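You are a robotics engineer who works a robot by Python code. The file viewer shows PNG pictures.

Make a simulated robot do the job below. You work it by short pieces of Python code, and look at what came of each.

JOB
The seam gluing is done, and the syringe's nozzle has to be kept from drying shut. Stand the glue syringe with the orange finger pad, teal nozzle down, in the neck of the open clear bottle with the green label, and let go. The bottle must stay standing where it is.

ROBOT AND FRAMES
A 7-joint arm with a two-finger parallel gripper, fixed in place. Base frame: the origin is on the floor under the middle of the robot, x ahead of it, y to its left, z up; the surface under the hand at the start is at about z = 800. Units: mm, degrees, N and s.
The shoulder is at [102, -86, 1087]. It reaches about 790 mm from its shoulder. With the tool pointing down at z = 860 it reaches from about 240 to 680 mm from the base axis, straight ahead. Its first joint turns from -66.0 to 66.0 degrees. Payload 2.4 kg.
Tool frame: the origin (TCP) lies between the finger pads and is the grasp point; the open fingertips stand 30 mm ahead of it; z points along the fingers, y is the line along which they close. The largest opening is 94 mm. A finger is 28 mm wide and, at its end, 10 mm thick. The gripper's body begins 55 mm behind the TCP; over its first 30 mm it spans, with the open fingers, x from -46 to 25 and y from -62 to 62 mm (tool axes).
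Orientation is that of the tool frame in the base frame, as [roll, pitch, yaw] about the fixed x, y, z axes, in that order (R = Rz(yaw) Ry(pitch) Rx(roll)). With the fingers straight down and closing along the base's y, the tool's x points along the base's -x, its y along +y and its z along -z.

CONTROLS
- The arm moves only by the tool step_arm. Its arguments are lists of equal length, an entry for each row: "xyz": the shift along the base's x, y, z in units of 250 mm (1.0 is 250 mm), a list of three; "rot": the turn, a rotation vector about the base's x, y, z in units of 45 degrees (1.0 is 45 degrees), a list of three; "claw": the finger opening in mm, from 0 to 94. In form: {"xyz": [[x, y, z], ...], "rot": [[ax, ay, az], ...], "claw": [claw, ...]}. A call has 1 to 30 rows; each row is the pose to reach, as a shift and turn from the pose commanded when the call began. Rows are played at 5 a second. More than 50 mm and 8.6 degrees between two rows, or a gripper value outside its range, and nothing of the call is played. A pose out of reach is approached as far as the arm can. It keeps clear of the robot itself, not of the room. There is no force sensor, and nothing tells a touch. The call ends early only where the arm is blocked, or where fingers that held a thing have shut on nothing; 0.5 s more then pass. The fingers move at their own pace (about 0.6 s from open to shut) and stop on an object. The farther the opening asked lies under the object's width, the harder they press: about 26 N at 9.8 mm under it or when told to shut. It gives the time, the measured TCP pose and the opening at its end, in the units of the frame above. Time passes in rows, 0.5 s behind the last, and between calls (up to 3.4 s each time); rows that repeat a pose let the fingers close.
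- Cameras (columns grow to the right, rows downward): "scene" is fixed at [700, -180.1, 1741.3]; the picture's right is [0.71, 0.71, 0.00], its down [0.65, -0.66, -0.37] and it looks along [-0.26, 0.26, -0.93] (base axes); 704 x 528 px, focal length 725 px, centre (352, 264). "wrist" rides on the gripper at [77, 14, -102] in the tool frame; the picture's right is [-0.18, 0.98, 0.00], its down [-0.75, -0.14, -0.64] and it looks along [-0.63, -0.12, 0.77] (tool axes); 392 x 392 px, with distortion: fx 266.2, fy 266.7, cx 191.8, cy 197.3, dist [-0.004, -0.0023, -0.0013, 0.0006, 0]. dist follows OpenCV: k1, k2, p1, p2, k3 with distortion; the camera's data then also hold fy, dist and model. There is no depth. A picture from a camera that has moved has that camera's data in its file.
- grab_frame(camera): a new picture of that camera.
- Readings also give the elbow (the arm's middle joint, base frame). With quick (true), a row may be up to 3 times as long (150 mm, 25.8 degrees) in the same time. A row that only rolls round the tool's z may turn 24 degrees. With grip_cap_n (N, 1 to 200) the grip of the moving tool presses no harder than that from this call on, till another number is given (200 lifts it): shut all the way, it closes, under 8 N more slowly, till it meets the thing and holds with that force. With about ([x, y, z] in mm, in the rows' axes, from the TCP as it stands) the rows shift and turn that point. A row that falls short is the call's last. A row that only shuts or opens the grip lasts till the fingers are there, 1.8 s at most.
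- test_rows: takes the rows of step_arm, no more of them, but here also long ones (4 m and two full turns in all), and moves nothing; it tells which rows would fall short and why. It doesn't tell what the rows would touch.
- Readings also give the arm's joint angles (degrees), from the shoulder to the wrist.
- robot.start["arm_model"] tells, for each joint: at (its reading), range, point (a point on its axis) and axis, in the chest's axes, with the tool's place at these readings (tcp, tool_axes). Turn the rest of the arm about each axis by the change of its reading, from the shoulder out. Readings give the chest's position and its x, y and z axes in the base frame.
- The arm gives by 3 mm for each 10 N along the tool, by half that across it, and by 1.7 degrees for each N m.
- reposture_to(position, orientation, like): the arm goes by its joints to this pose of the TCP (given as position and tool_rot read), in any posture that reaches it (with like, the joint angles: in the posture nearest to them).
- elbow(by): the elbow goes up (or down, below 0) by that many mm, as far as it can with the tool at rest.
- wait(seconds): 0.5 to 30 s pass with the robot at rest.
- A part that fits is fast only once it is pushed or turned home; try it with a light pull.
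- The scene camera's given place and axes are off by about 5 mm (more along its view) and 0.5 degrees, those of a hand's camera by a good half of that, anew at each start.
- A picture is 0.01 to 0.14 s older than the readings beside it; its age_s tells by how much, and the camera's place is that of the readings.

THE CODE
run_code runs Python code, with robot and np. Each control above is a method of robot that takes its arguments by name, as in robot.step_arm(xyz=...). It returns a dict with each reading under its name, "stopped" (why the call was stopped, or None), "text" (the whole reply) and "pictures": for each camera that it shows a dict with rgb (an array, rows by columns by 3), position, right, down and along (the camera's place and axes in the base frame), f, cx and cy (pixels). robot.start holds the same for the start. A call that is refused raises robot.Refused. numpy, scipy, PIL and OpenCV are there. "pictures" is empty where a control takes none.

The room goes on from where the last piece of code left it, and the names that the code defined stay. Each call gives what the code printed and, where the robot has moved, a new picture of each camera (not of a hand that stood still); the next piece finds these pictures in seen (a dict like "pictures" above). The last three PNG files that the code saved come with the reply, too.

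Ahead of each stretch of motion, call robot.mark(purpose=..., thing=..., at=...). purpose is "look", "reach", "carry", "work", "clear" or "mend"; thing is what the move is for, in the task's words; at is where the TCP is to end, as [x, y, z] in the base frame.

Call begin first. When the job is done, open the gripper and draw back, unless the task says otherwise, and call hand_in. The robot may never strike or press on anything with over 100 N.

Request:
begin()

```text
The code runs in /workdir/runs/start0.
time_s: 0.0
position: [347.7, -21.6, 1227.0]
tool_rot: [180.0, 0.0, 180.0]
finger_gap: 93.8
joint angles: [40.1, -55.2, -8.3, 101.2, 0.0, 87.1, 15.0]
elbow: [87.4, -91.7, 1411.0]
chest position: [0.0, -0.3, 1120.1]
chest axes: [[1.0, 0.0002, 0.0], [-0.0002, 1.0, 0.0], [0.0, 0.0, 1.0]]
at 0 s; pictures: scene, wrist
```

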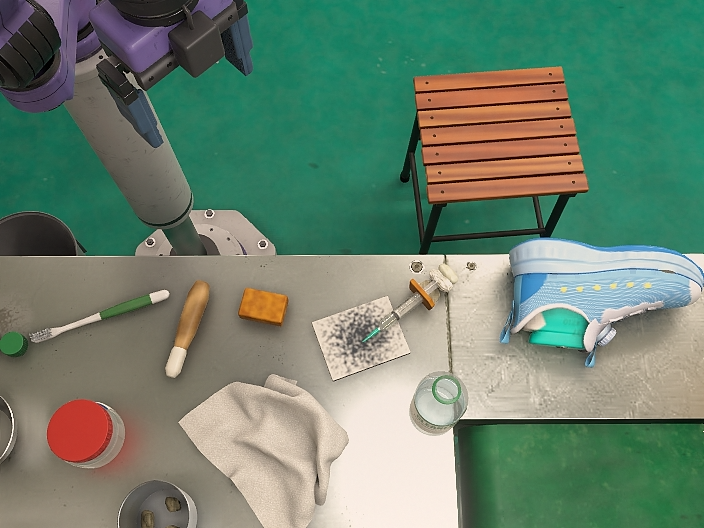

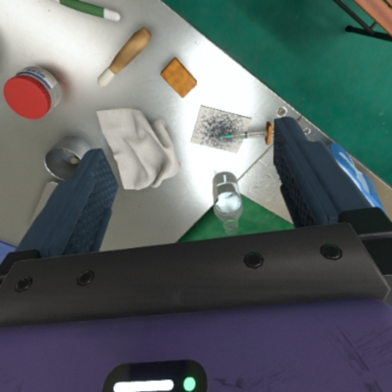

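```python
from PIL import Image
import cv2, json
S=robot.start
print({k:v for k,v in S.items() if k not in('pictures',)})
for c,p in S['pictures'].items():
    print(c,{k:v for k,v in p.items() if k!='rgb'})
def crop(p,box,scale,name):
    im=Image.fromarray(np.asarray(p['rgb']).astype(np.uint8)).crop(box)
    im=im.resize((im.width*scale,im.height*scale),Image.BICUBIC); im.save(name)
crop(S['pictures']['scene'],(340,250,480,360),8,'a.png')
crop(S['pictures']['scene'],(390,355,490,455),8,'b.png')
crop(S['pictures']['wrist'],(180,90,310,245),6,'c.png')
```

```text
{'stopped': None, 'text': 'time_s: 0.0\nposition: [347.7, -21.6, 1227.0]\ntool_rot: [180.0, 0.0, 180.0]\nfinger_gap: 93.8\njoint angles: [40.1, -55.2, -8.3, 101.2, 0.0, 87.1, 15.0]\nelbow: [87.4, -91.7, 1411.0]\nchest position: [0.0, -0.3, 1120.1]\nchest axes: [[1.0, 0.0002, 0.0], [-0.0002, 1.0, 0.0], [0.0, 0.0, 1.0]]', 'time_s': 0.0, 'position': [347.7, -21.6, 1227.0], 'tool_rot': [180.0, 0.0, 180.0], 'finger_gap': 93.8, 'joint angles': [40.1, -55.2, -8.3, 101.2, 0.0, 87.1, 15.0], 'elbow': [87.4, -91.7, 1411.0], 'chest position': [0.0, -0.3, 1120.1], 'chest axes': [[1.0, 0.0002, 0.0], [-0.0002, 1.0, 0.0], [0.0, 0.0, 1.0]], 'arm_model': {'at': [40.14, -55.18, -8.33, 101.18, 0.0, 87.15, 15.03], 'range': [[-64.0, 64.0], [-129.0, 129.0], [-84.0, 118.0], [2.0, 147.0], [-164.0, 164.0], [-115.0, 115.0], [-172.0, 172.0]], 'point': [[0.0, 0.0, -113.0], [102.4, -86.4, -33.0], [102.4, -86.4, 0.0], [87.0, -90.5, 292.0], [171.2, -67.9, 314.2], [347.5, -20.6, 305.1], [347.6, -20.6, 242.1]], 'axis': [[0.0, 0.0, -1.0], [0.0, 0.0, -1.0], [-0.2594, 0.9658, 0.0], [-0.2594, 0.9658, 0.0], [0.9646, 0.2591, -0.0496], [-0.2594, 0.9658, 0.0], [0.0001, 0.0, -1.0]], 'slides': [False, False, False, False, False, False, False], 'tcp': [347.6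, -20.6, 107.1], 'tool_axes': [[-1.0, -0.0001, -0.0001], [-0.0001, 1.0, 0.0], [0.0001, 0.0, -1.0]]}}
scene {'position': array([ 700. , -180.1, 1741.3]), 'right': array([0.7091, 0.7051, 0.    ]), 'down': array([ 0.6549, -0.6586, -0.3706]), 'along': array([-0.2613,  0.2628, -0.9288]), 'f': 725.3, 'cx': 352.0, 'cy': 264.0, 'age_s': 0.13}
wrist {'position': array([ 270.8,   -4.9, 1330.1]), 'right': array([ 1.839e-01,  9.830e-01, -3.000e-04]), 'down': array([ 0.7539, -0.1408,  0.6418]), 'along': array([ 0.6307, -0.1182, -0.7669]), 'f': 266.2, 'cx': 191.8, 'cy': 197.3, 'fy': 266.7, 'dist': array([-0.004 , -0.0023, -0.0013,  0.0006,  0.    ]), 'model': 'radial', 'age_s': 0.118}
at 0 s; pictures: a.png, b.png, c.png
```

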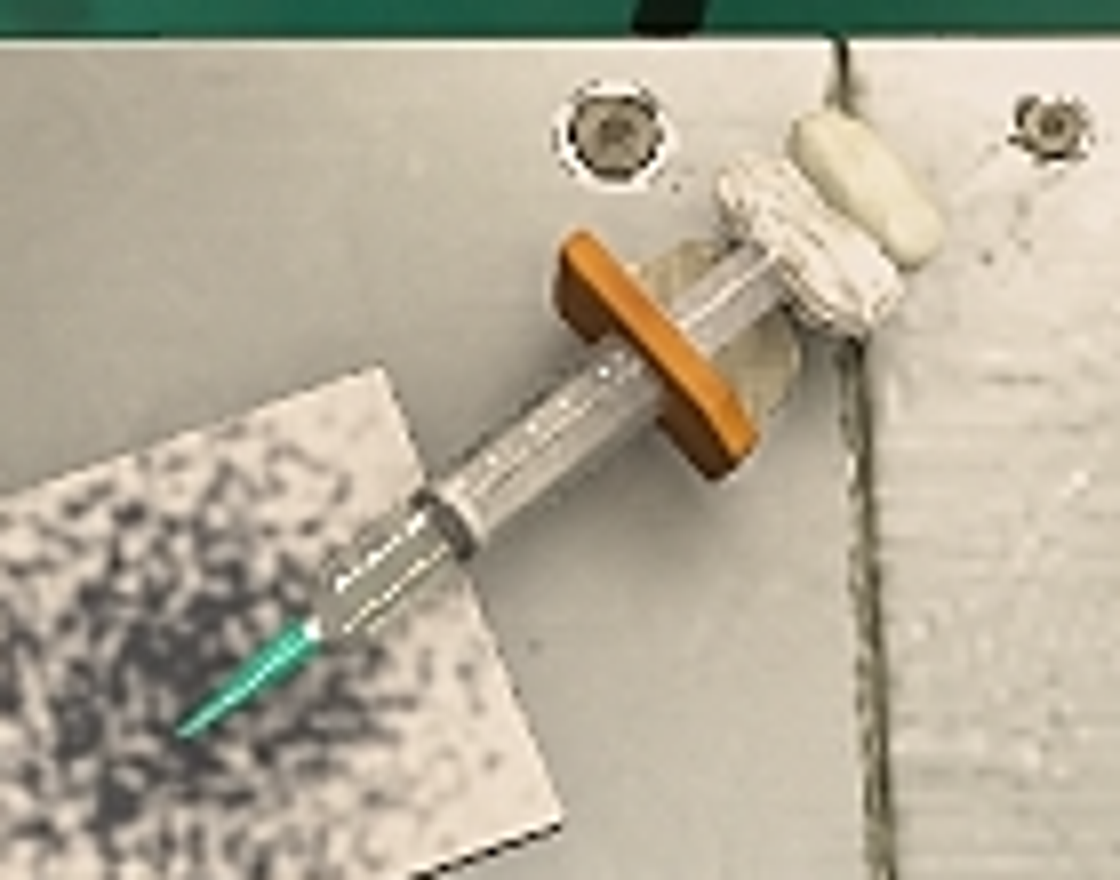

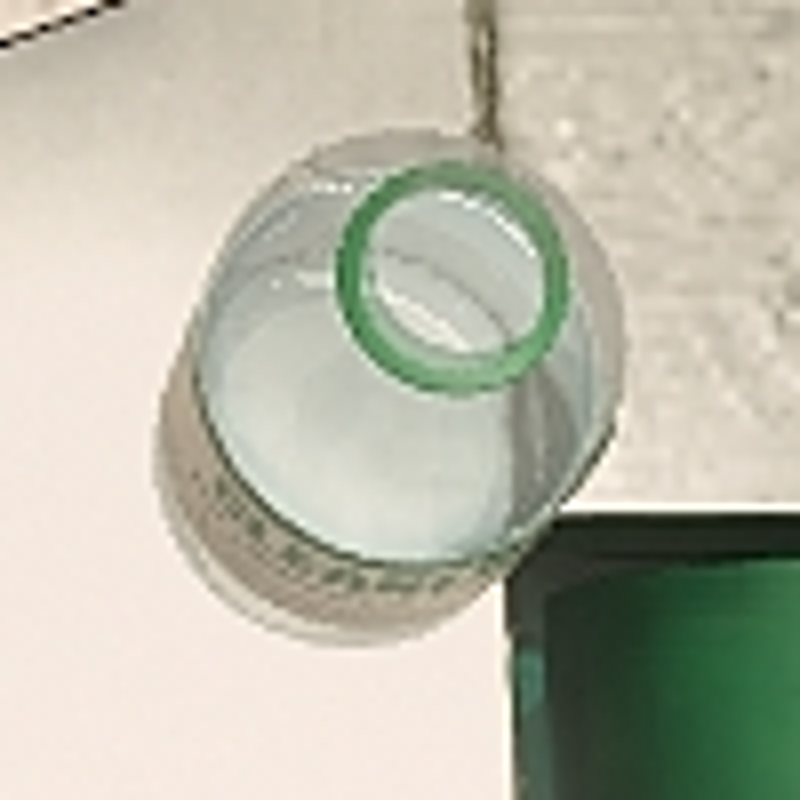

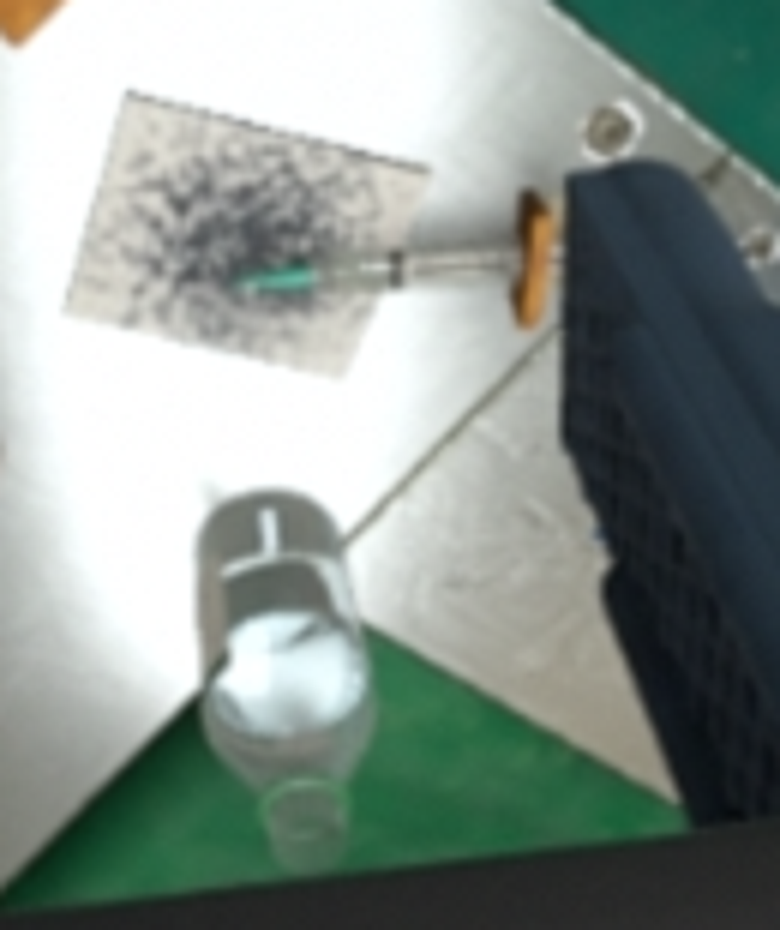

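```python
def ray(p,u,v):
    if 'dist' in p:
        K=np.array([[p['f'],0,p['cx']],[0,p['fy'],p['cy']],[0,0,1]])
        x,y=cv2.undistortPoints(np.array([[[u,v]]],float),K,np.array(p['dist'],float))[0,0]
    else:
        x=(u-p['cx'])/p['f'];y=(v-p['cy'])/p['f']
    d=np.array(p['along'])+x*np.array(p['right'])+y*np.array(p['down'])
    return np.array(p['position'],float),d/np.linalg.norm(d)
def onz(p,u,v,z):
    o,d=ray(p,u,v); return o+d*(z-o[2])/d[2]
def tri(*rs):
    A=np.zeros((3,3));b=np.zeros(3)
    for o,d in rs:
        M=np.eye(3)-np.outer(d,d);A+=M;b+=M@o
    X=np.linalg.solve(A,b)
    return X,[round(float(np.linalg.norm(np.cross(X-o,d))),1) for o,d in rs]
def proj(p,X):
    X=np.atleast_2d(X)-np.array(p['position'])
    c=np.stack([X@p['right'],X@p['down'],X@p['along']],1)
    if 'dist' in p:
        K=np.array([[p['f'],0,p['cx']],[0,p['fy'],p['cy']],[0,0,1]])
        return cv2.projectPoints(c,np.zeros(3),np.zeros(3),K,np.array(p['dist'],float))[0][:,0]
    return np.stack([p['cx']+p['f']*c[:,0]/c[:,2],p['cy']+p['f']*c[:,1]/c[:,2]],1)
np.set_printoptions(precision=2,suppress=True)
s0=S['pictures']['scene'];w0=S['pictures']['wrist']
A=lambda x,y:(340+x/8,250+y/8)
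B=lambda x,y:(390+x/8,355+y/8)
C=lambda x,y:(180+x/6,90+y/6)
for n,a,c in [('bolt',A(614,134),C(609,130)),('bolt2',A(1053,127),C(762,245)),('card1',A(383,368),C(432,167)),('card2',A(563,822),C(343,380)),('card3',(312,322),C(128,92)),('card4',(333,380.5),C(64,314)),('tip',A(178,735),C(236,283)),('nozbase',A(315,635),C(316,275)),('piston',A(445,522),C(396,268)),('pad',A(655,352),C(535,260)),('corner',B(510,515),C(335,605)),('neck',B(453,277),C(305,812)),('neck2',B(453,277),C(308,845))]:
    print(n,tri(ray(s0,*a),ray(w0,*c)),onz(s0,*a,800))
crop(w0,(205,160,255,245),12,'c.png')
crop(s0,(0,0,704,528),2,'a.png')
```

```text
bolt (array([506.82, 134.14, 823.31]), [4.5, 4.5]) [502.15 147.01 800.  ]
bolt2 (array([558.9 , 188.04, 821.41]), [4.9, 4.9]) [555.58 201.98 800.  ]
card1 (array([508.13,  76.08, 825.04]), [4.1, 4.1]) [503.47  87.42 800.  ]
card2 (array([582.72,  40.61, 826.06]), [3.8, 3.8]) [580.09  50.8  800.  ]
card3 (array([463.15, -19.81, 829.23]), [2.8, 2.8]) [456.4  -11.91 800.  ]
card4 (array([537.5 , -54.57, 826.84]), [2.8, 2.8]) [533.63 -48.15 800.  ]
tip (array([530.67,   5.74, 838.13]), [2.6, 2.6]) [524.14  16.26 800.  ]
nozbase (array([534.19,  33.3 , 835.58]), [3.1, 3.1]) [528.31  44.95 800.  ]
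piston (array([536.13,  60.79, 836.88]), [4.0, 4.0]) [530.1   74.87 800.  ]
pad (array([540.96, 106.34, 838.05]), [3.8, 3.8]) [534.6  122.48 800.  ]
corner (array([681.08,  22.62, 829.38]), [3.1, 3.1]) [679.9   25.89 800.  ]
neck (array([656.12,   4.31, 965.84]), [3.5, 3.5]) [647.52  48.09 800.  ]
neck2 (array([657.1 ,   2.43, 978.9 ]), [2.3, 2.3]) [647.52  48.09 800.  ]
at 0 s; pictures: c.png, a.png
```

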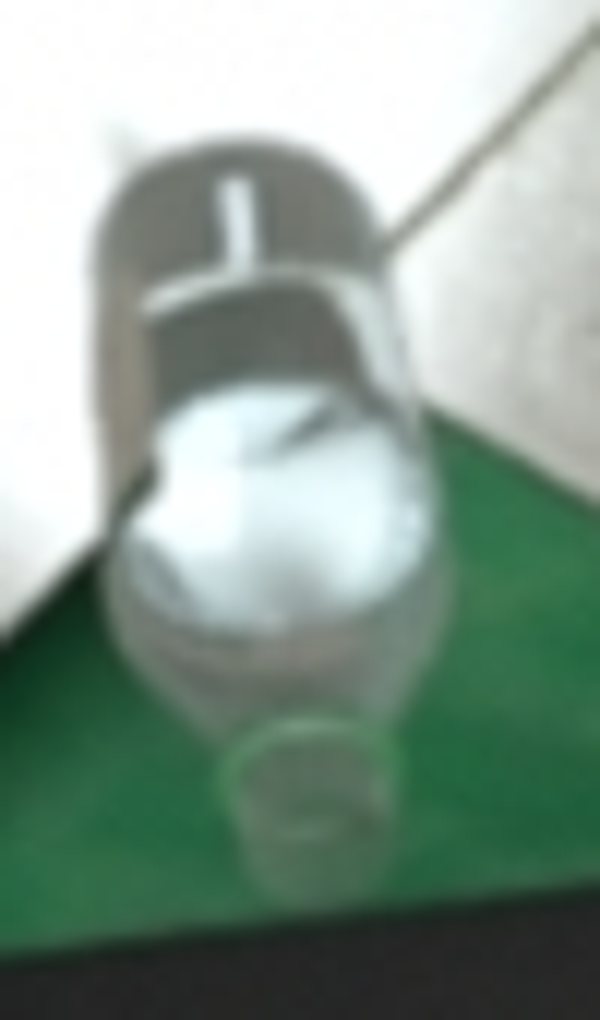

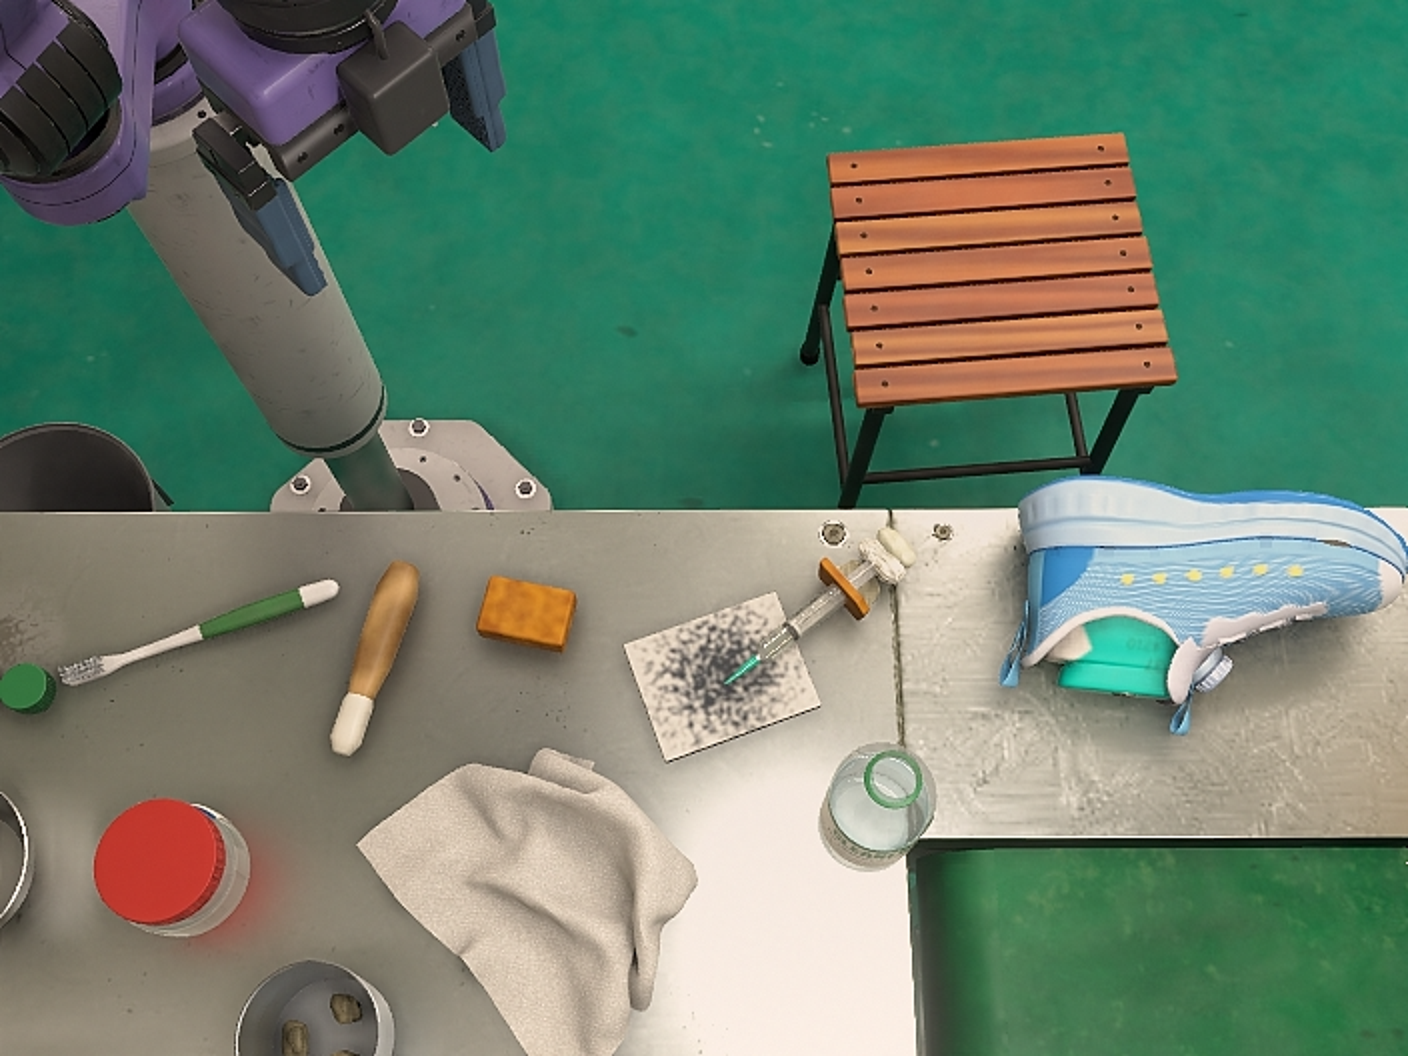

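```python
from scipy.spatial.transform import Rotation as Rot, Slerp
def Rrpy(r): return Rot.from_euler('xyz',r,degrees=True).as_matrix()
def Rtool(az,t):
    # az: azimuth the fingers lean toward; t: lean from straight down
    a=np.radians(az);t=np.radians(t)
    h=np.array([np.cos(a),np.sin(a),0]);up=np.array([0,0,1.])
    z=h*np.sin(t)-up*np.cos(t); x=-h*np.cos(t)-up*np.sin(t)
    return np.stack([x,np.cross(z,x),z],1)
cmd={'p':np.array(S['position']),'R':Rrpy(S['tool_rot'])}
def rows(poses,base=None):
    b=base or cmd
    return dict(xyz=[((np.array(p)-b['p'])/250).tolist() for p,R,c in poses],
      rot=[(Rot.from_matrix(R@b['R'].T).as_rotvec(degrees=True)/45).tolist() for p,R,c in poses],
      claw=[float(c) for p,R,c in poses])
for z in (810,860,910):
    print(z,[onz(s0,u,v,z)[:2] for u,v in[(509,252),(513,275),(510,330),(502,342),(540,238),(600,246)]])
G=(np.array([538,118,845.]),Rtool(-96,25),60)
print(robot.test_rows(**rows([G]))['text'])
for az in (-96,-70,-50,-30,0):
    R=Rtool(az,65)
    P=np.array([656,4,975.])-20*R[:,2]
    print(az,robot.test_rows(**rows([G,(G[0]+[0,0,120],G[1],45),(P+[0,0,130],R,45),(P,R,45)]))['text'])
# wrist camera in the tool frame
Rt=Rrpy(S['tool_rot'])
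camT=dict(position=Rt.T@(w0['position']-np.array(S['position'])),right=Rt.T@w0['right'],down=Rt.T@w0['down'],along=Rt.T@w0['along'])
print(camT)
def wcam(p,R):
    q={k:w0[k] for k in('f','fy','cx','cy','dist')}
    q['position']=np.array(p)+R@camT['position']
    for k in('right','down','along'): q[k]=R@camT[k]
    return q
crop(w0,(0,0,392,392),3,'a.png')
crop(s0,(80,0,280,160),6,'b.png')
```

```text
810 [array([580.25, 250.21]), array([606.35, 227.86]), array([654.3 , 164.81]), array([657.48, 144.67]), array([597.28, 297.16]), array([664.46, 346.76])]
860 [array([586.68, 227.11]), array([611.38, 205.96]), array([656.75, 146.29]), array([659.77, 127.23]), array([602.8 , 271.54]), array([666.37, 318.47])]
910 [array([593.11, 204.01]), array([616.41, 184.06]), array([659.2 , 127.77]), array([662.05, 109.8 ]), array([608.31, 245.92]), array([668.28, 290.18])]
every row is in reach
-96 would fall short: row 3, 4 (row 3: the arm can't take that pose from this posture; short by 24.0 mm and 4.0 degrees; no clear posture reaches the last pose from here; it does with the tool turned by [10.0, -6.0, 10.0] degrees about the base axes)
-70 every row is in reach
-50 every row is in reach
-30 every row is in reach
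0 every row is in reach
{'position': array([  76.9,   16.7, -103.1]), 'right': array([-0.18,  0.98,  0.  ]), 'down': array([-0.75, -0.14, -0.64]), 'along': array([-0.63, -0.12,  0.77])}
at 0 s; pictures: scene, wrist, a.png, b.png
```

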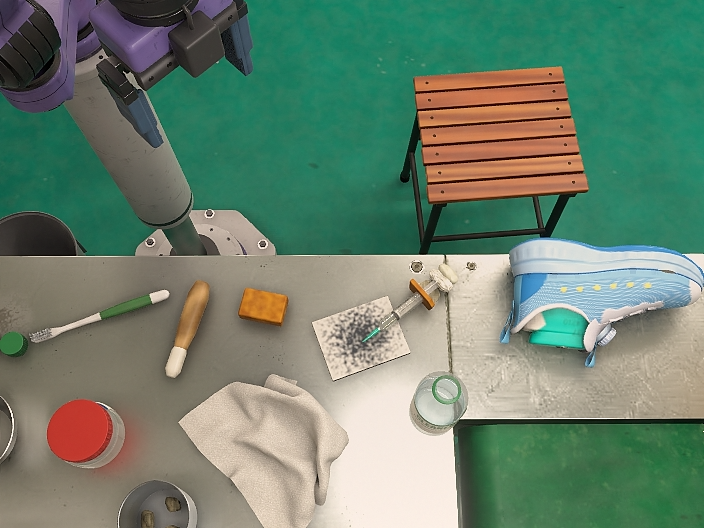

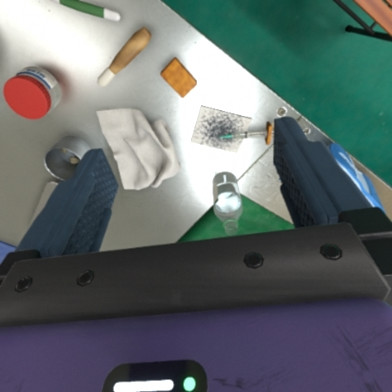

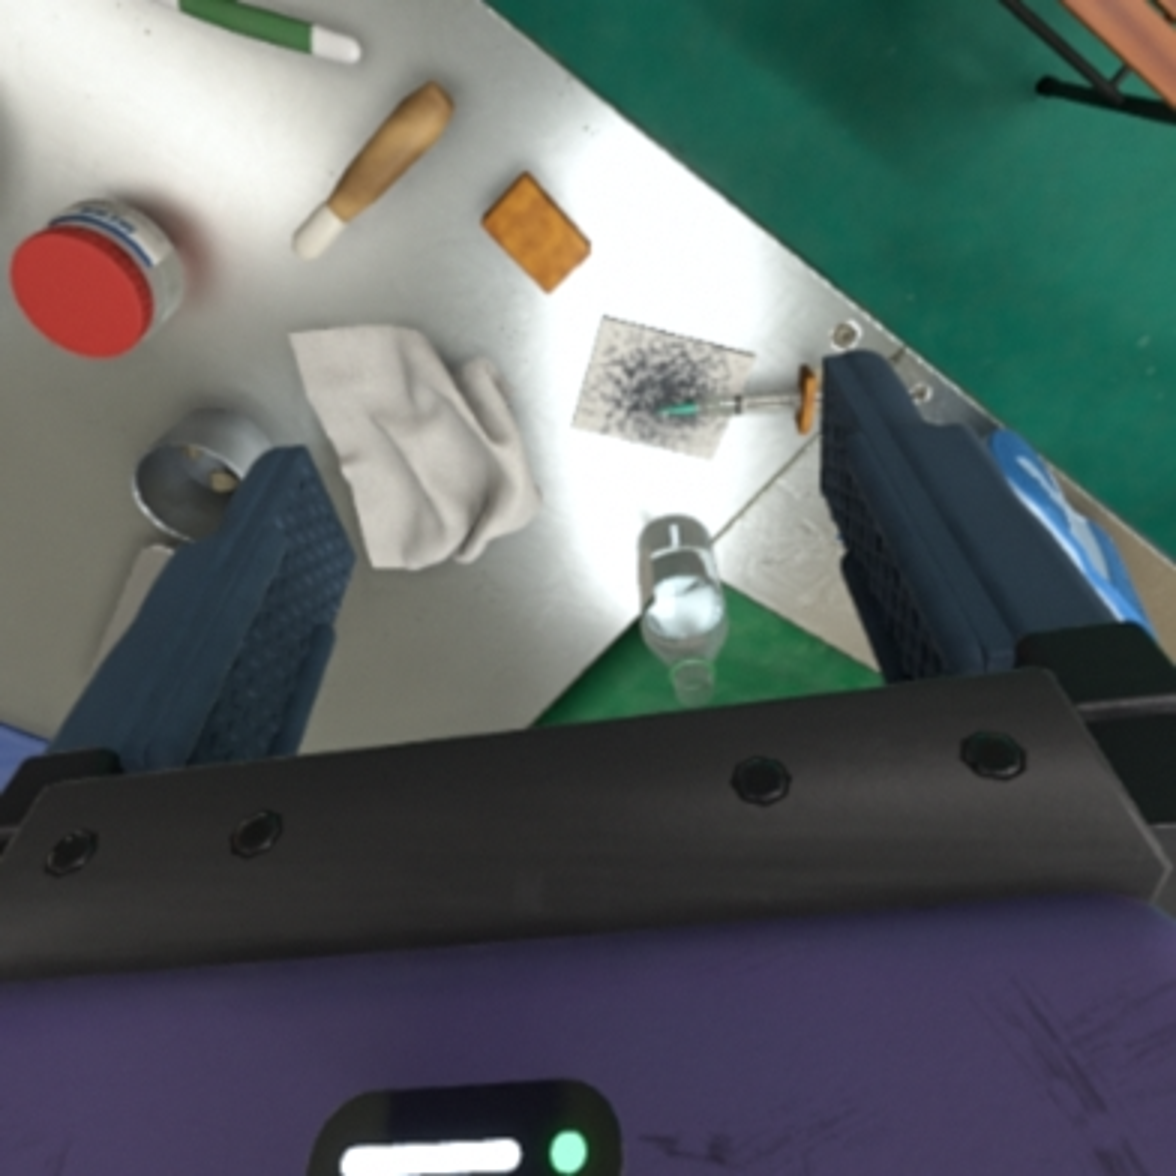

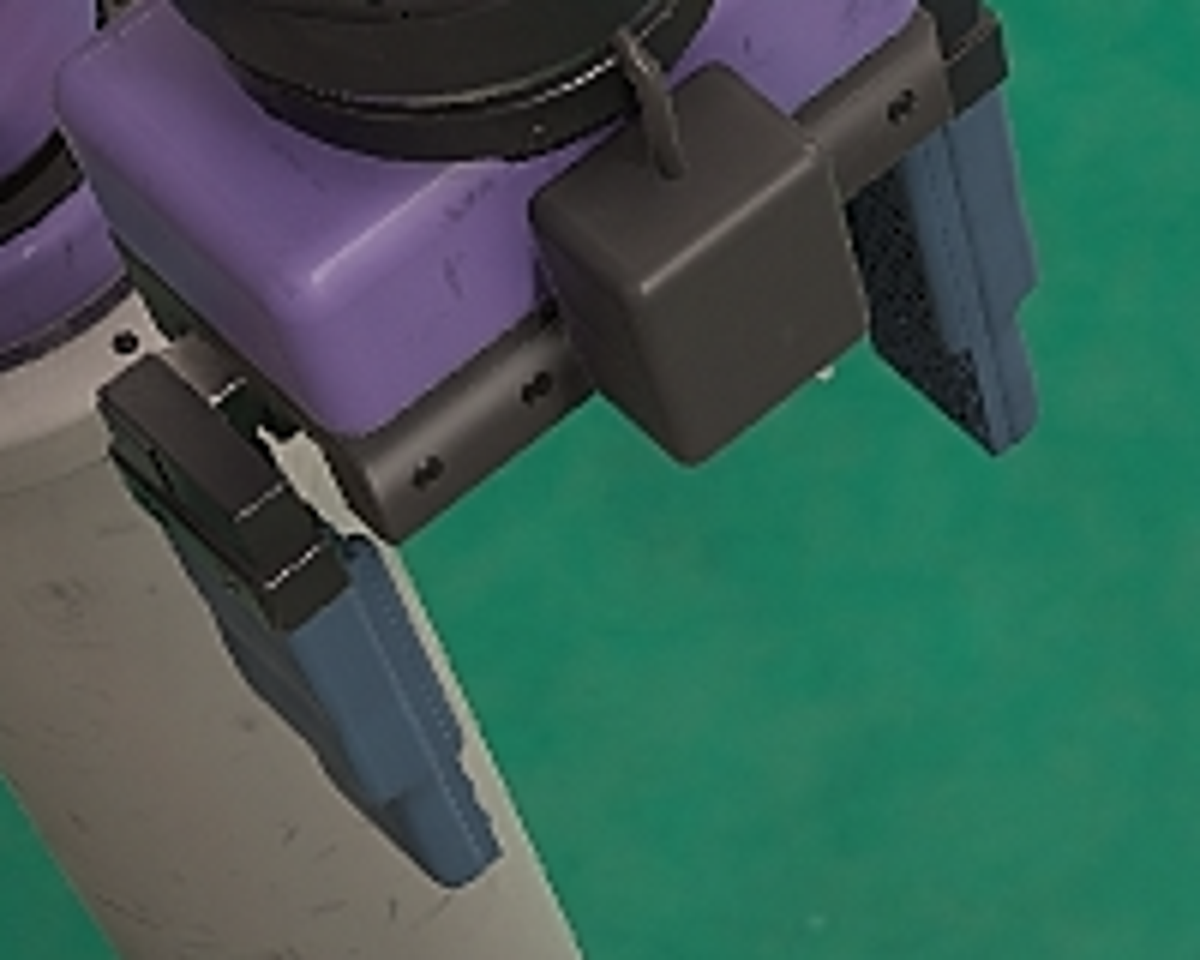

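```python
wt=wcam([0,0,0],np.eye(3))
def ony(p,u,v,y):
    o,d=ray(p,u,v); return o+d*(y-o[1])/d[1]
for pts,y in(([(305,447),(330,495),(355,555),(335,625),(297,755),(300,480),(270,600),(190,765)],-47),([(824,360),(823,420),(822,490),(845,550),(885,685),(830,400),(880,540),(950,675)],47)):
    print([ony(wt,u/3,v/3,y)[[0,2]] for u,v in pts])
print(proj(wt,np.array([[0,-47,30],[0,47,30],[14,47,30],[-14,47,30.]]))*3)
print(proj(s0,np.array(S['position'])+np.array([[0,-47,-30],[0,47,-30.]])), (80+500/6,850/6),(80+997/6,455/6))
pts=np.array([[656,4,975.],[654,10,815],[538,112,830],[528,8,825],[543,165,830],[600,210,890]])
for p,az,t in[((450,70,1060),-55,14),((470,90,1020),-65,16),((490,110,990),-75,20),((540,150,915),-96,22)]:
    print(p,proj(wcam(p,Rtool(az,t)),pts).round().tolist())
print(seen['wrist']['position'],seen['wrist']['along'])
```

```text
[array([12.29, 28.98]), array([ 0.65, 30.24]), array([-13.73,  29.28]), array([-15.04,   9.09]), array([-16.71, -20.53]), array([ 9.7 , 21.52]), array([ 3.96, -5.49]), array([  4.94, -39.11])]
[array([14.58, 23.32]), array([ 3.33, 23.46]), array([-11.35,  23.49]), array([-12.72,   6.69]), array([-20.17, -18.05]), array([ 9.51, 18.87]), array([  2.56, -10.92]), array([  3.5 , -38.51])]
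[[330.93 498.32]
 [814.41 419.07]
 [814.82 346.84]
 [814.04 483.11]]
[[153.93 145.48]
 [235.22  81.07]] (163.33333333333331, 141.66666666666666) (246.16666666666666, 75.83333333333333)
(450, 70, 1060) [[327.0, 203.0], [292.0, 111.0], [277.0, 2.0], [217.0, 85.0], [320.0, -60.0], [457.0, -73.0]]
(470, 90, 1020) [[344.0, 221.0], [301.0, 113.0], [259.0, 7.0], [211.0, 101.0], [298.0, -71.0], [469.0, -116.0]]
(490, 110, 990) [[357.0, 234.0], [309.0, 108.0], [236.0, 16.0], [206.0, 113.0], [263.0, -74.0], [460.0, -156.0]]
(540, 150, 915) [[393.0, 315.0], [327.0, 145.0], [192.0, 114.0], [209.0, 179.0], [176.0, 48.0], [319.0, -28.0]]
[ 270.8   -4.9 1330.1] [ 0.63 -0.12 -0.77]
at 0 s; pictures: none, as the robot has not moved
```

```python
for p,az,t in[((450,90,1060),-40,8),((460,110,1040),-42,10),((470,125,1020),-45,12),((480,135,1020),-48,10),((470,135,1040),-48,10)]:
    print(p,proj(wcam(p,Rtool(az,t)),pts).round().tolist())
def seg(p0,R0,c0,p1,R1,c1,n,ctrl=None,ease=True):
    sl=Slerp([0,1],Rot.from_matrix([R0,R1]));out=[]
    p0=np.array(p0,float);p1=np.array(p1,float)
    for i in range(1,n+1):
        s=i/n
        if ease: s=0.5*s+0.5*(3*s*s-2*s**3)
        p=p0+(p1-p0)*s if ctrl is None else (1-s)**2*p0+2*s*(1-s)*np.array(ctrl)+s*s*p1
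        out.append((p,sl(s).as_matrix(),c0+(c1-c0)*s))
    return out
def chk(poses):
    P=[cmd['p']]+[q[0] for q in poses];Rs=[cmd['R']]+[q[1] for q in poses]
    return max(np.linalg.norm(np.array(a)-b) for a,b in zip(P[1:],P)),max(np.degrees(Rot.from_matrix(a@b.T).magnitude()) for a,b in zip(Rs[1:],Rs))
def go(poses,**k):
    r=robot.step_arm(**rows(poses),**k)
    cmd['p']=np.array(poses[-1][0],float);cmd['R']=poses[-1][1]
    print(r['text'],r['stopped'])
    print('cmd',cmd['p'],'err',np.array(r['position'])-cmd['p'],Rot.from_matrix(Rrpy(r['tool_rot'])@cmd['R'].T).as_rotvec(degrees=True))
    return r
```

```text
(450, 90, 1060) [[271.0, 247.0], [251.0, 160.0], [254.0, 69.0], [192.0, 122.0], [295.0, 32.0], [390.0, 55.0]]
(460, 110, 1040) [[262.0, 257.0], [244.0, 165.0], [240.0, 75.0], [179.0, 130.0], [280.0, 37.0], [379.0, 60.0]]
(470, 125, 1020) [[258.0, 267.0], [241.0, 168.0], [228.0, 80.0], [170.0, 138.0], [268.0, 39.0], [373.0, 62.0]]
(480, 135, 1020) [[257.0, 273.0], [239.0, 174.0], [218.0, 88.0], [166.0, 147.0], [255.0, 45.0], [358.0, 62.0]]
(470, 135, 1040) [[260.0, 259.0], [242.0, 167.0], [224.0, 83.0], [173.0, 140.0], [258.0, 43.0], [355.0, 58.0]]
at 0 s; pictures: none, as the robot has not moved
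```

```python
p1=np.array([455,115,1075.]);R1=Rtool(-42,15)
print(proj(wcam(p1,R1),pts).round().tolist())
path=seg(cmd['p'],cmd['R'],94,p1,R1,94,9)
print(chk(path))
robot.mark(purpose='reach',thing='glue syringe with the orange finger pad',at=[538,120,850])
r1=go(path)
w1=robot.grab_frame(camera='wrist')['pictures']['wrist']
s1=robot.grab_frame(camera='scene')['pictures']['scene']
crop(w1,(0,0,392,392),3,'a.png')
```

```text
[[254.0, 220.0], [238.0, 136.0], [234.0, 48.0], [176.0, 103.0], [272.0, 9.0], [362.0, 33.0]]
(np.float64(31.978870113769357), np.float64(6.16307180501386))
time_s: 2.3
position: [454.8, 117.6, 1074.9]
tool_rot: [-180.0, 15.2, 137.9]
finger_gap: 93.8
joint angles: [17.3, -51.0, 16.4, 107.0, -18.2, 54.2, 86.1]
elbow: [218.7, 20.4, 1390.0]
joints allow a turn about the tool's z of: [90.0, -260.0]
chest position: [0.0, -0.3, 1120.1]
chest axes: [[1.0, 0.0, 0.0], [0.0, 1.0, 0.0], [0.0, 0.0, 1.0]] None
cmd [ 455.  115. 1075.] err [-0.2  2.6 -0.1] [-0.13 -0.15 -0.1 ]
at 2 s; pictures: scene, wrist, a.png
```

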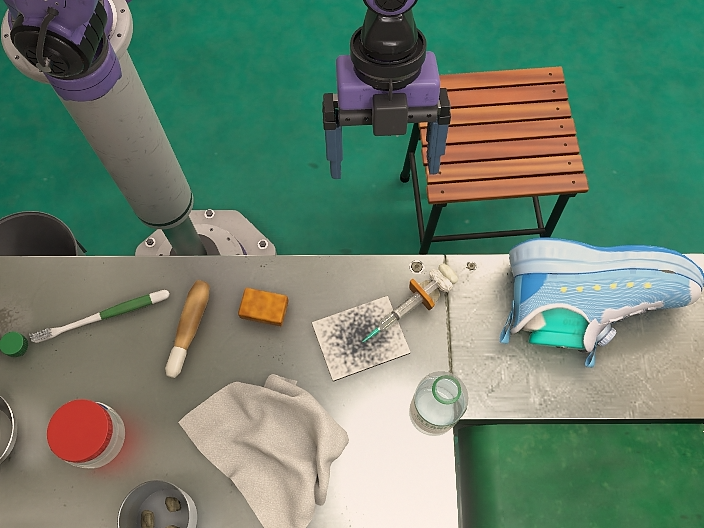

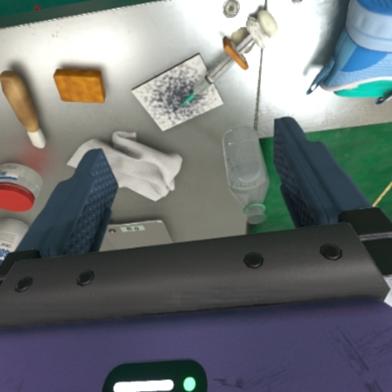

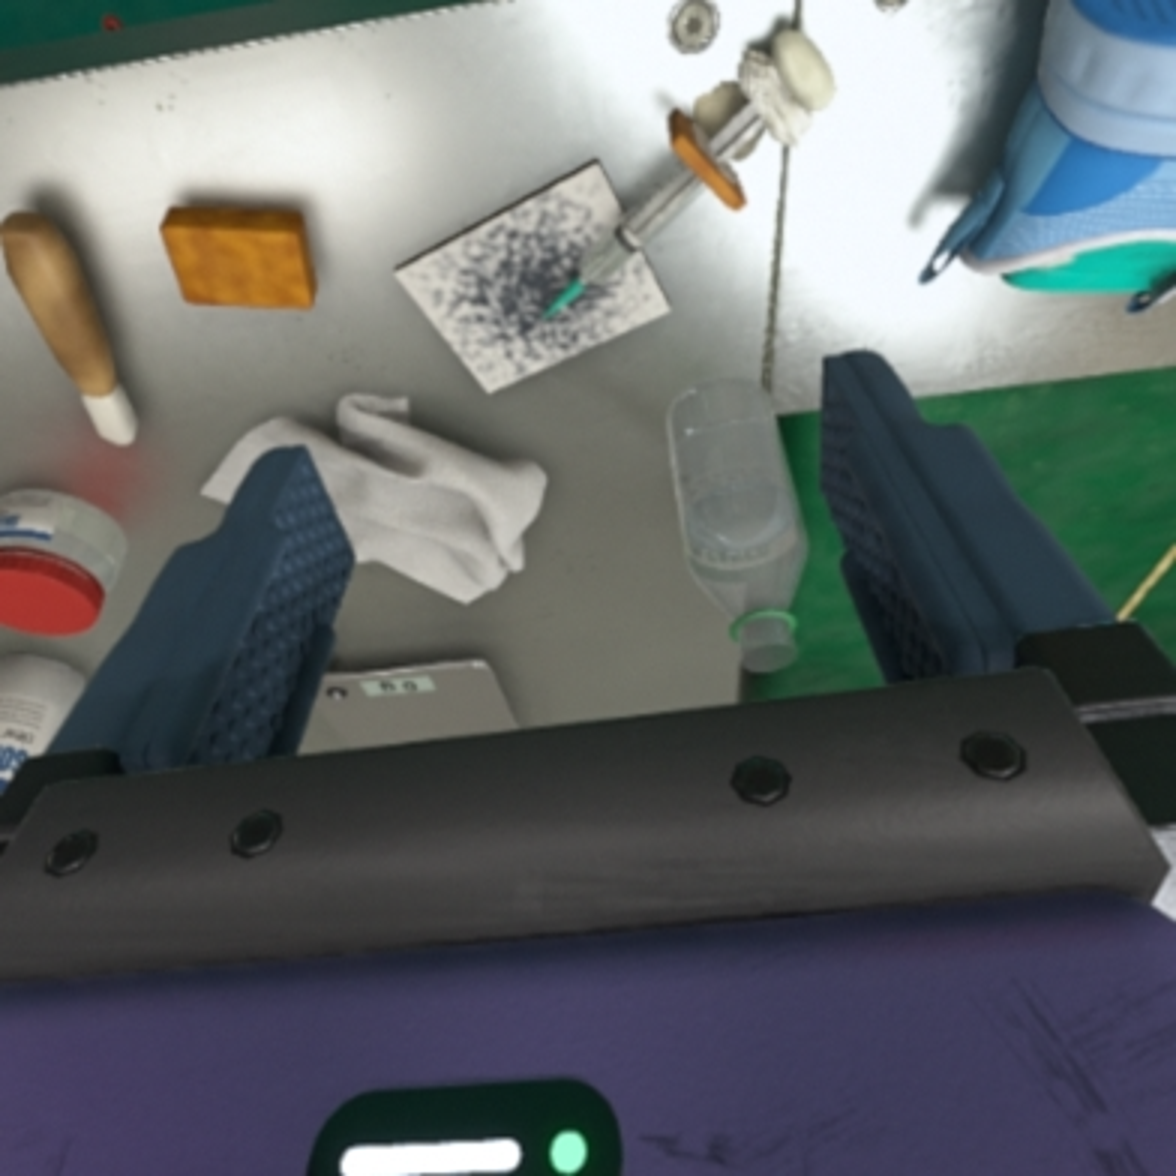

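```python
def avg(cam,n=6):
    ps=[robot.grab_frame(camera=cam)['pictures'][cam] for i in range(n)]
    q=dict(ps[-1]);q['rgb']=np.mean([p['rgb'].astype(float) for p in ps],0).round().astype(np.uint8);return q
w1=avg('wrist');s1=avg('scene')
def camtool(w,r):
    Rt=Rrpy(r['tool_rot'])
    return Rt.T@(w['position']-np.array(r['position'])),(Rt.T@w['along']*100),(Rt.T@w['right']*100)
print(camtool(w0,S));print(camtool(w1,r1))
crop(w1,(125,0,285,135),8,'a.png')
crop(w1,(210,115,285,235),9,'b.png')
crop(s1,(310,70,470,190),7,'c.png')
```

```text
(array([  76.9,   16.7, -103.1]), array([-63.07, -11.82,  76.69]), array([-18.39,  98.3 ,   0.03]))
(array([  77.22,   14.97, -102.02]), array([-63.05, -11.94,  76.69]), array([-18.48,  98.27,   0.11]))
at 2 s; pictures: a.png, b.png, c.png
```

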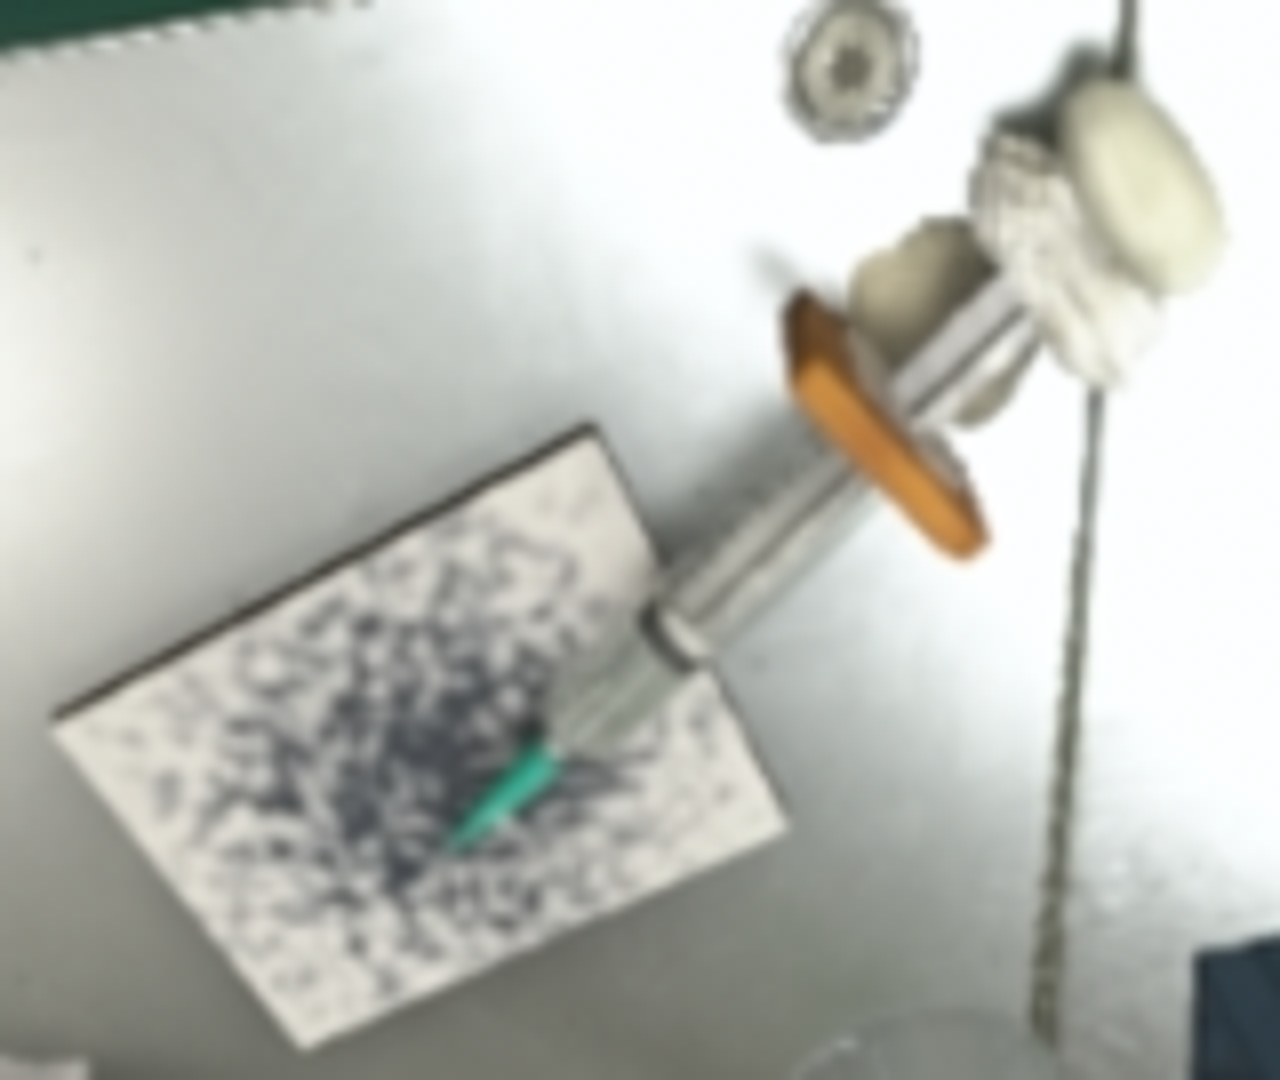

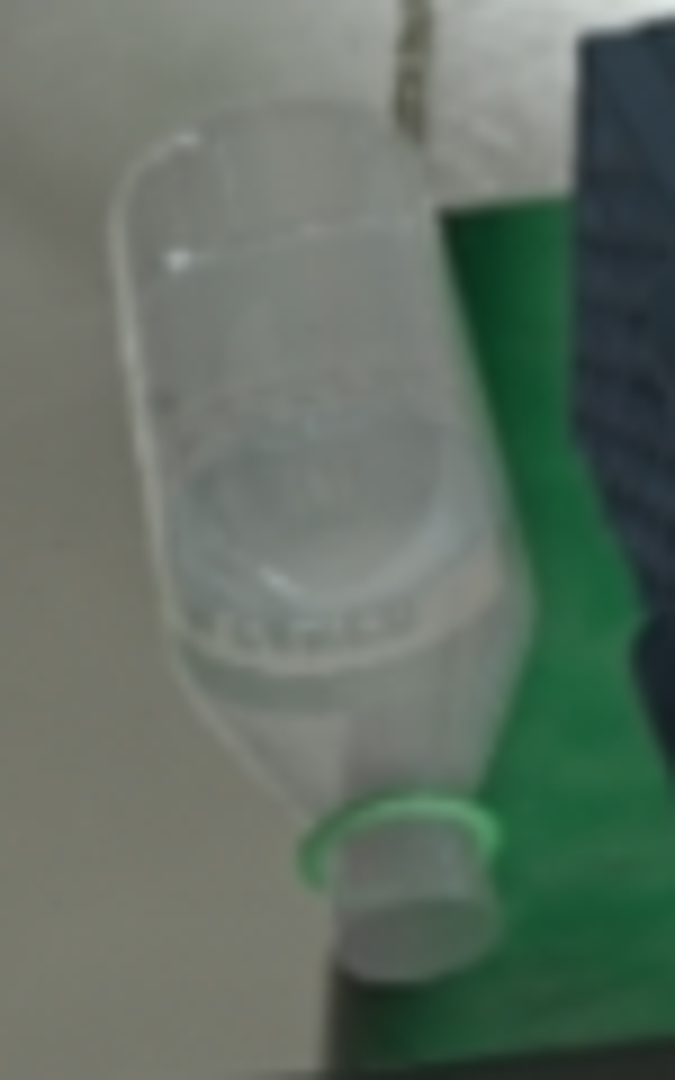

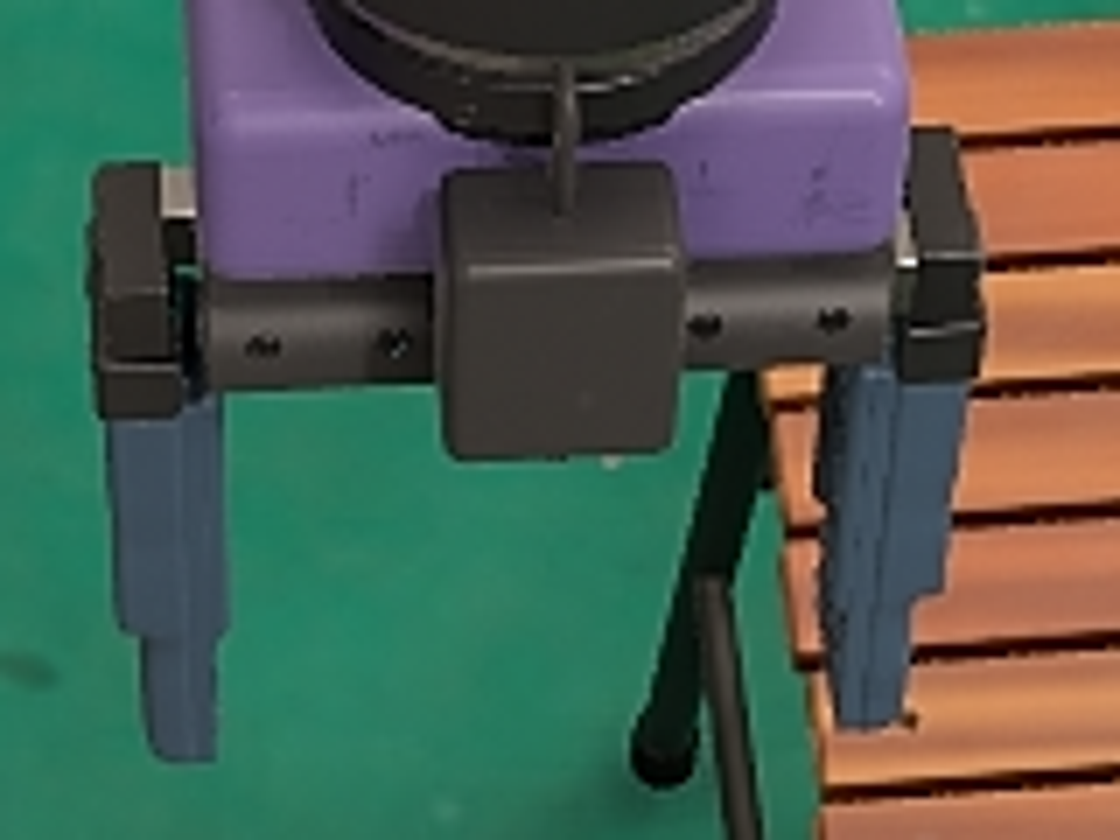

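```python
from scipy.optimize import least_squares
D=lambda x,y:(125+x/8,y/8)
E=lambda x,y:(210+x/9,115+y/9)
F=lambda x,y:(310+x/7,70+y/7)
C2=lambda x,y:(205+x/12,160+y/12)
T3=lambda x,y:(x/3,y/3)
T2=lambda x,y:(x/2,y/2)
W={'w0':w0,'w1':w1}; RD={'w0':S,'w1':r1}
obs={
'bolt':{'s':A(614,134),'w0':C(609,130),'w1':D(850,68)},
'card1':{'s':A(383,368),'w0':C(432,170),'w1':D(597,434)},
'card2':{'s':A(562,818),'w0':C(343,380),'w1':D(793,829)},
'card3':{'s':T2(624,644),'w0':C(128,95),'w1':D(48,727)},
'card4':{'s':T2(666,760),'w0':C(64,314),'w1':D(303,1054)},
'tip':{'s':A(178,735),'w0':C(238,283),'w1':D(448,848)},
'noz':{'s':A(313,637),'w0':C(314,275),'w1':D(551,759)},
'piston':{'s':A(442,524),'w0':C(396,268),'w1':D(668,638)},
'ring':{'s':B(453,277),'w0':C2(312,778),'w1':E(400,850)},
'mouth':{'w0':C2(322,860),'w1':E(416,938)},
'corner':{'s':B(508,516)},
'cloth':{'s':T2(358,845),'w0':T3(290,333),'w1':T3(201,493)},
'padc':{'s':A(655,358),'w0':C(535,260),'w1':D(885,425)},
'block1':{'s':T2(476,631),'w0':T3(484,222),'w1':T3(185,302)},
'block2':{'s':T2(565,646),'w0':T3(549,293),'w1':T3(312,307)},
'thumb':{'s':A(868,188),'w1':D(1142,186)},
}
obs.pop('corner')
# tool-fixed points: (frame, camera, tool xyz, pixel, sigma px)
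tobs=[('w0','w',[13,-47,30],T3(305,447),1.5),('w0','w',[-14,-47,30],T3(355,555),1.5),('w0','w',[13,47,30],T3(824,358),1.5),('w0','w',[-14,47,30],T3(822,490),1.5),
('w1','s',[-14,-47,30],F(215,762),.7),('w1','s',[-14,47,30],F(838,729),.7),('w0','s',[-14,-47,30],(80+502/6,855/6),1),('w0','s',[-14,47,30],(80+997/6,457/6),1)]
camN=np.array([77,14.5,-102.]);RcN=np.stack([camT['right'],camT['down'],camT['along']],1)
def adj(p,dx):
    q=dict(p);Rm=np.stack([p['right'],p['down'],p['along']],1)
    q['position']=np.array(p['position'])+Rm@dx[:3]
    Rm=Rm@Rot.from_rotvec(dx[3:6],degrees=True).as_matrix()
    q['right'],q['down'],q['along']=Rm.T;return q
def BA(extra=None):
    names=list(obs);fr=list(W)
    X0=[tri(*[ray(s0 if c=='s' else W[c],*uv) for c,uv in obs[n].items()])[0] for n in names]
    x0=np.r_[np.zeros(12+6*len(fr)),np.ravel(X0)]
    def un(x):
        cams={'s':adj(s0,x[:6])}
        for i,f in enumerate(fr): cams[f]=adj(W[f],x[6:12]+x[12+6*i:18+6*i])
        return cams,dict(zip(names,x[12+6*len(fr):].reshape(-1,3)))
    def res(x):
        cams,P=un(x)
        r=[x[:6]/[3,3,6,.35,.35,.35],x[6:12]/[2,2,3,.2,.2,.2],x[12:12+6*len(fr)]/np.tile([.7,.7,.7,.08,.08,.08],len(fr))]
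        for n in names:
            for c,uv in obs[n].items(): r.append((proj(cams[c],P[n])[0]-uv)/(0.5 if n not in('padc','thumb','piston','mouth') else 1.2))
        for f,c,X,uv,sg in tobs:
            if c=='w':
                q=wcam([0,0,0],np.eye(3));q['position']=camN
                r.append((proj(adj(q,x[6:12]),np.array(X,float))[0]-uv)/sg)
            else: r.append((proj(cams['s'],np.array(RD[f]['position'])+Rrpy(RD[f]['tool_rot'])@X)[0]-uv)/np.hypot(sg,1.2))
        if extra: r.append(extra(P))
        return np.concatenate(r)
    o=least_squares(res,x0,loss='soft_l1',f_scale=2)
    cams,P=un(o.x);sd=np.sqrt(np.diag(np.linalg.inv(o.jac.T@o.jac)))[12+6*len(fr):].reshape(-1,3)
    print('cost',o.cost,'scene',o.x[:6],'wrist',o.x[6:12],'frames',o.x[12:12+6*len(fr)])
    for n,s in zip(names,sd): print(n,P[n],s,[round(float(np.linalg.norm(proj(cams[c],P[n])[0]-uv)),1) for c,uv in obs[n].items()])
    print(res(o.x)[-2*len(tobs):])
    return cams,P,o.x
cams,P,xb=BA()
```

```text
cost 17.092214997111505 scene [-1.11  4.12 -0.21 -0.64  0.17 -0.05] wrist [ 1.43 -0.84  0.89 -0.02 -0.04 -0.1 ] frames [-0.2   0.06  0.07 -0.01 -0.02 -0.02 -0.06 -0.06 -0.1   0.   -0.01  0.  ]
bolt [515.37 135.33 802.66] [1.13 1.08 2.73] [0.1, 0.4, 0.3]
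card1 [517.2   75.17 806.53] [1.1  1.06 2.55] [0.1, 0.5, 0.2]
card2 [592.68  39.68 807.4 ] [1.27 1.16 2.54] [0.3, 0.5, 0.6]
card3 [470.89 -22.81 806.91] [1.06 1.14 2.44] [0.1, 0.4, 0.2]
card4 [546.69 -58.34 808.42] [1.18 1.24 2.5 ] [0.1, 0.3, 0.3]
tip [539.43   3.67 816.22] [1.13 1.13 2.43] [0.4, 0.8, 0.3]
noz [543.04  30.44 816.94] [1.13 1.1  2.42] [0.3, 0.4, 0.4]
piston [544.98  59.57 816.8 ] [1.55 1.43 3.29] [0.1, 0.1, 0.1]
ring [666.09   2.58 951.35] [1.28 1.08 1.78] [0.1, 0.5, 0.3]
mouth [667.79   1.48 966.83] [4.41 2.55 3.63] [1.1, 0.7]
cloth [ 445.22 -234.62  801.7 ] [1.31 1.7  2.69] [0.1, 0.1, 0.2]
padc [550.08 106.42 816.  ] [1.59 1.39 3.37] [0.2, 0.6, 0.4]
block1 [396.94 -86.96 816.23] [1.11 1.3  2.38] [0.4, 1.3, 0.2]
block2 [446.   -53.87 817.68] [1.08 1.2  2.35] [0.8, 0.5, 0.4]
thumb [555.   153.03 817.46] [1.67 1.42 3.57] [0.5, 0.4]
[ 0.29 -0.37  0.66  0.93 -0.07 -0.28 -0.04 -0.27  0.83  0.03 -0.17  0.5
 -0.31 -0.24 -0.97  0.5 ]
at 2 s; pictures: none, as the robot has not moved
```

```python
crop(s1,(490,225,610,360),8,'a.png')
crop(w1,(295,0,392,115),9,'b.png')
crop(s1,(310,0,470,120),7,'c.png')
for uv in [(1043,90),(1070,125),(1110,147),(1170,155),(1100,28),(1170,48)]:
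    print(uv,[(z,onz(cams['w1'],*T3(*uv),z)[:2].round().tolist(),((proj(cams['s'],onz(cams['w1'],*T3(*uv),z))[0]-[490,225])*8).round().tolist()) for z in(850,870,890,910)])
```

```text
(1043, 90) [(850, [614.0, 205.0], [165.0, 347.0]), (870, [599.0, 204.0], [119.0, 245.0]), (890, [584.0, 204.0], [71.0, 139.0]), (910, [569.0, 203.0], [22.0, 30.0])]
(1070, 125) [(850, [634.0, 205.0], [260.0, 428.0]), (870, [618.0, 204.0], [209.0, 321.0]), (890, [602.0, 204.0], [156.0, 211.0]), (910, [585.0, 203.0], [101.0, 97.0])]
(1110, 147) [(850, [654.0, 210.0], [380.0, 490.0]), (870, [637.0, 209.0], [322.0, 379.0]), (890, [620.0, 209.0], [263.0, 265.0]), (910, [602.0, 208.0], [201.0, 148.0])]
(1170, 155) [(850, [677.0, 223.0], [537.0, 529.0]), (870, [658.0, 221.0], [471.0, 416.0]), (890, [639.0, 220.0], [403.0, 300.0]), (910, [620.0, 218.0], [333.0, 180.0])]
(1100, 28) [(850, [610.0, 226.0], [233.0, 247.0]), (870, [596.0, 224.0], [184.0, 150.0]), (890, [581.0, 222.0], [133.0, 51.0]), (910, [567.0, 220.0], [81.0, -52.0])]
(1170, 48) [(850, [636.0, 238.0], [404.0, 303.0]), (870, [620.0, 236.0], [346.0, 203.0]), (890, [604.0, 233.0], [286.0, 100.0]), (910, [588.0, 230.0], [223.0, -6.0])]
at 2 s; pictures: a.png, b.png, c.png
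```

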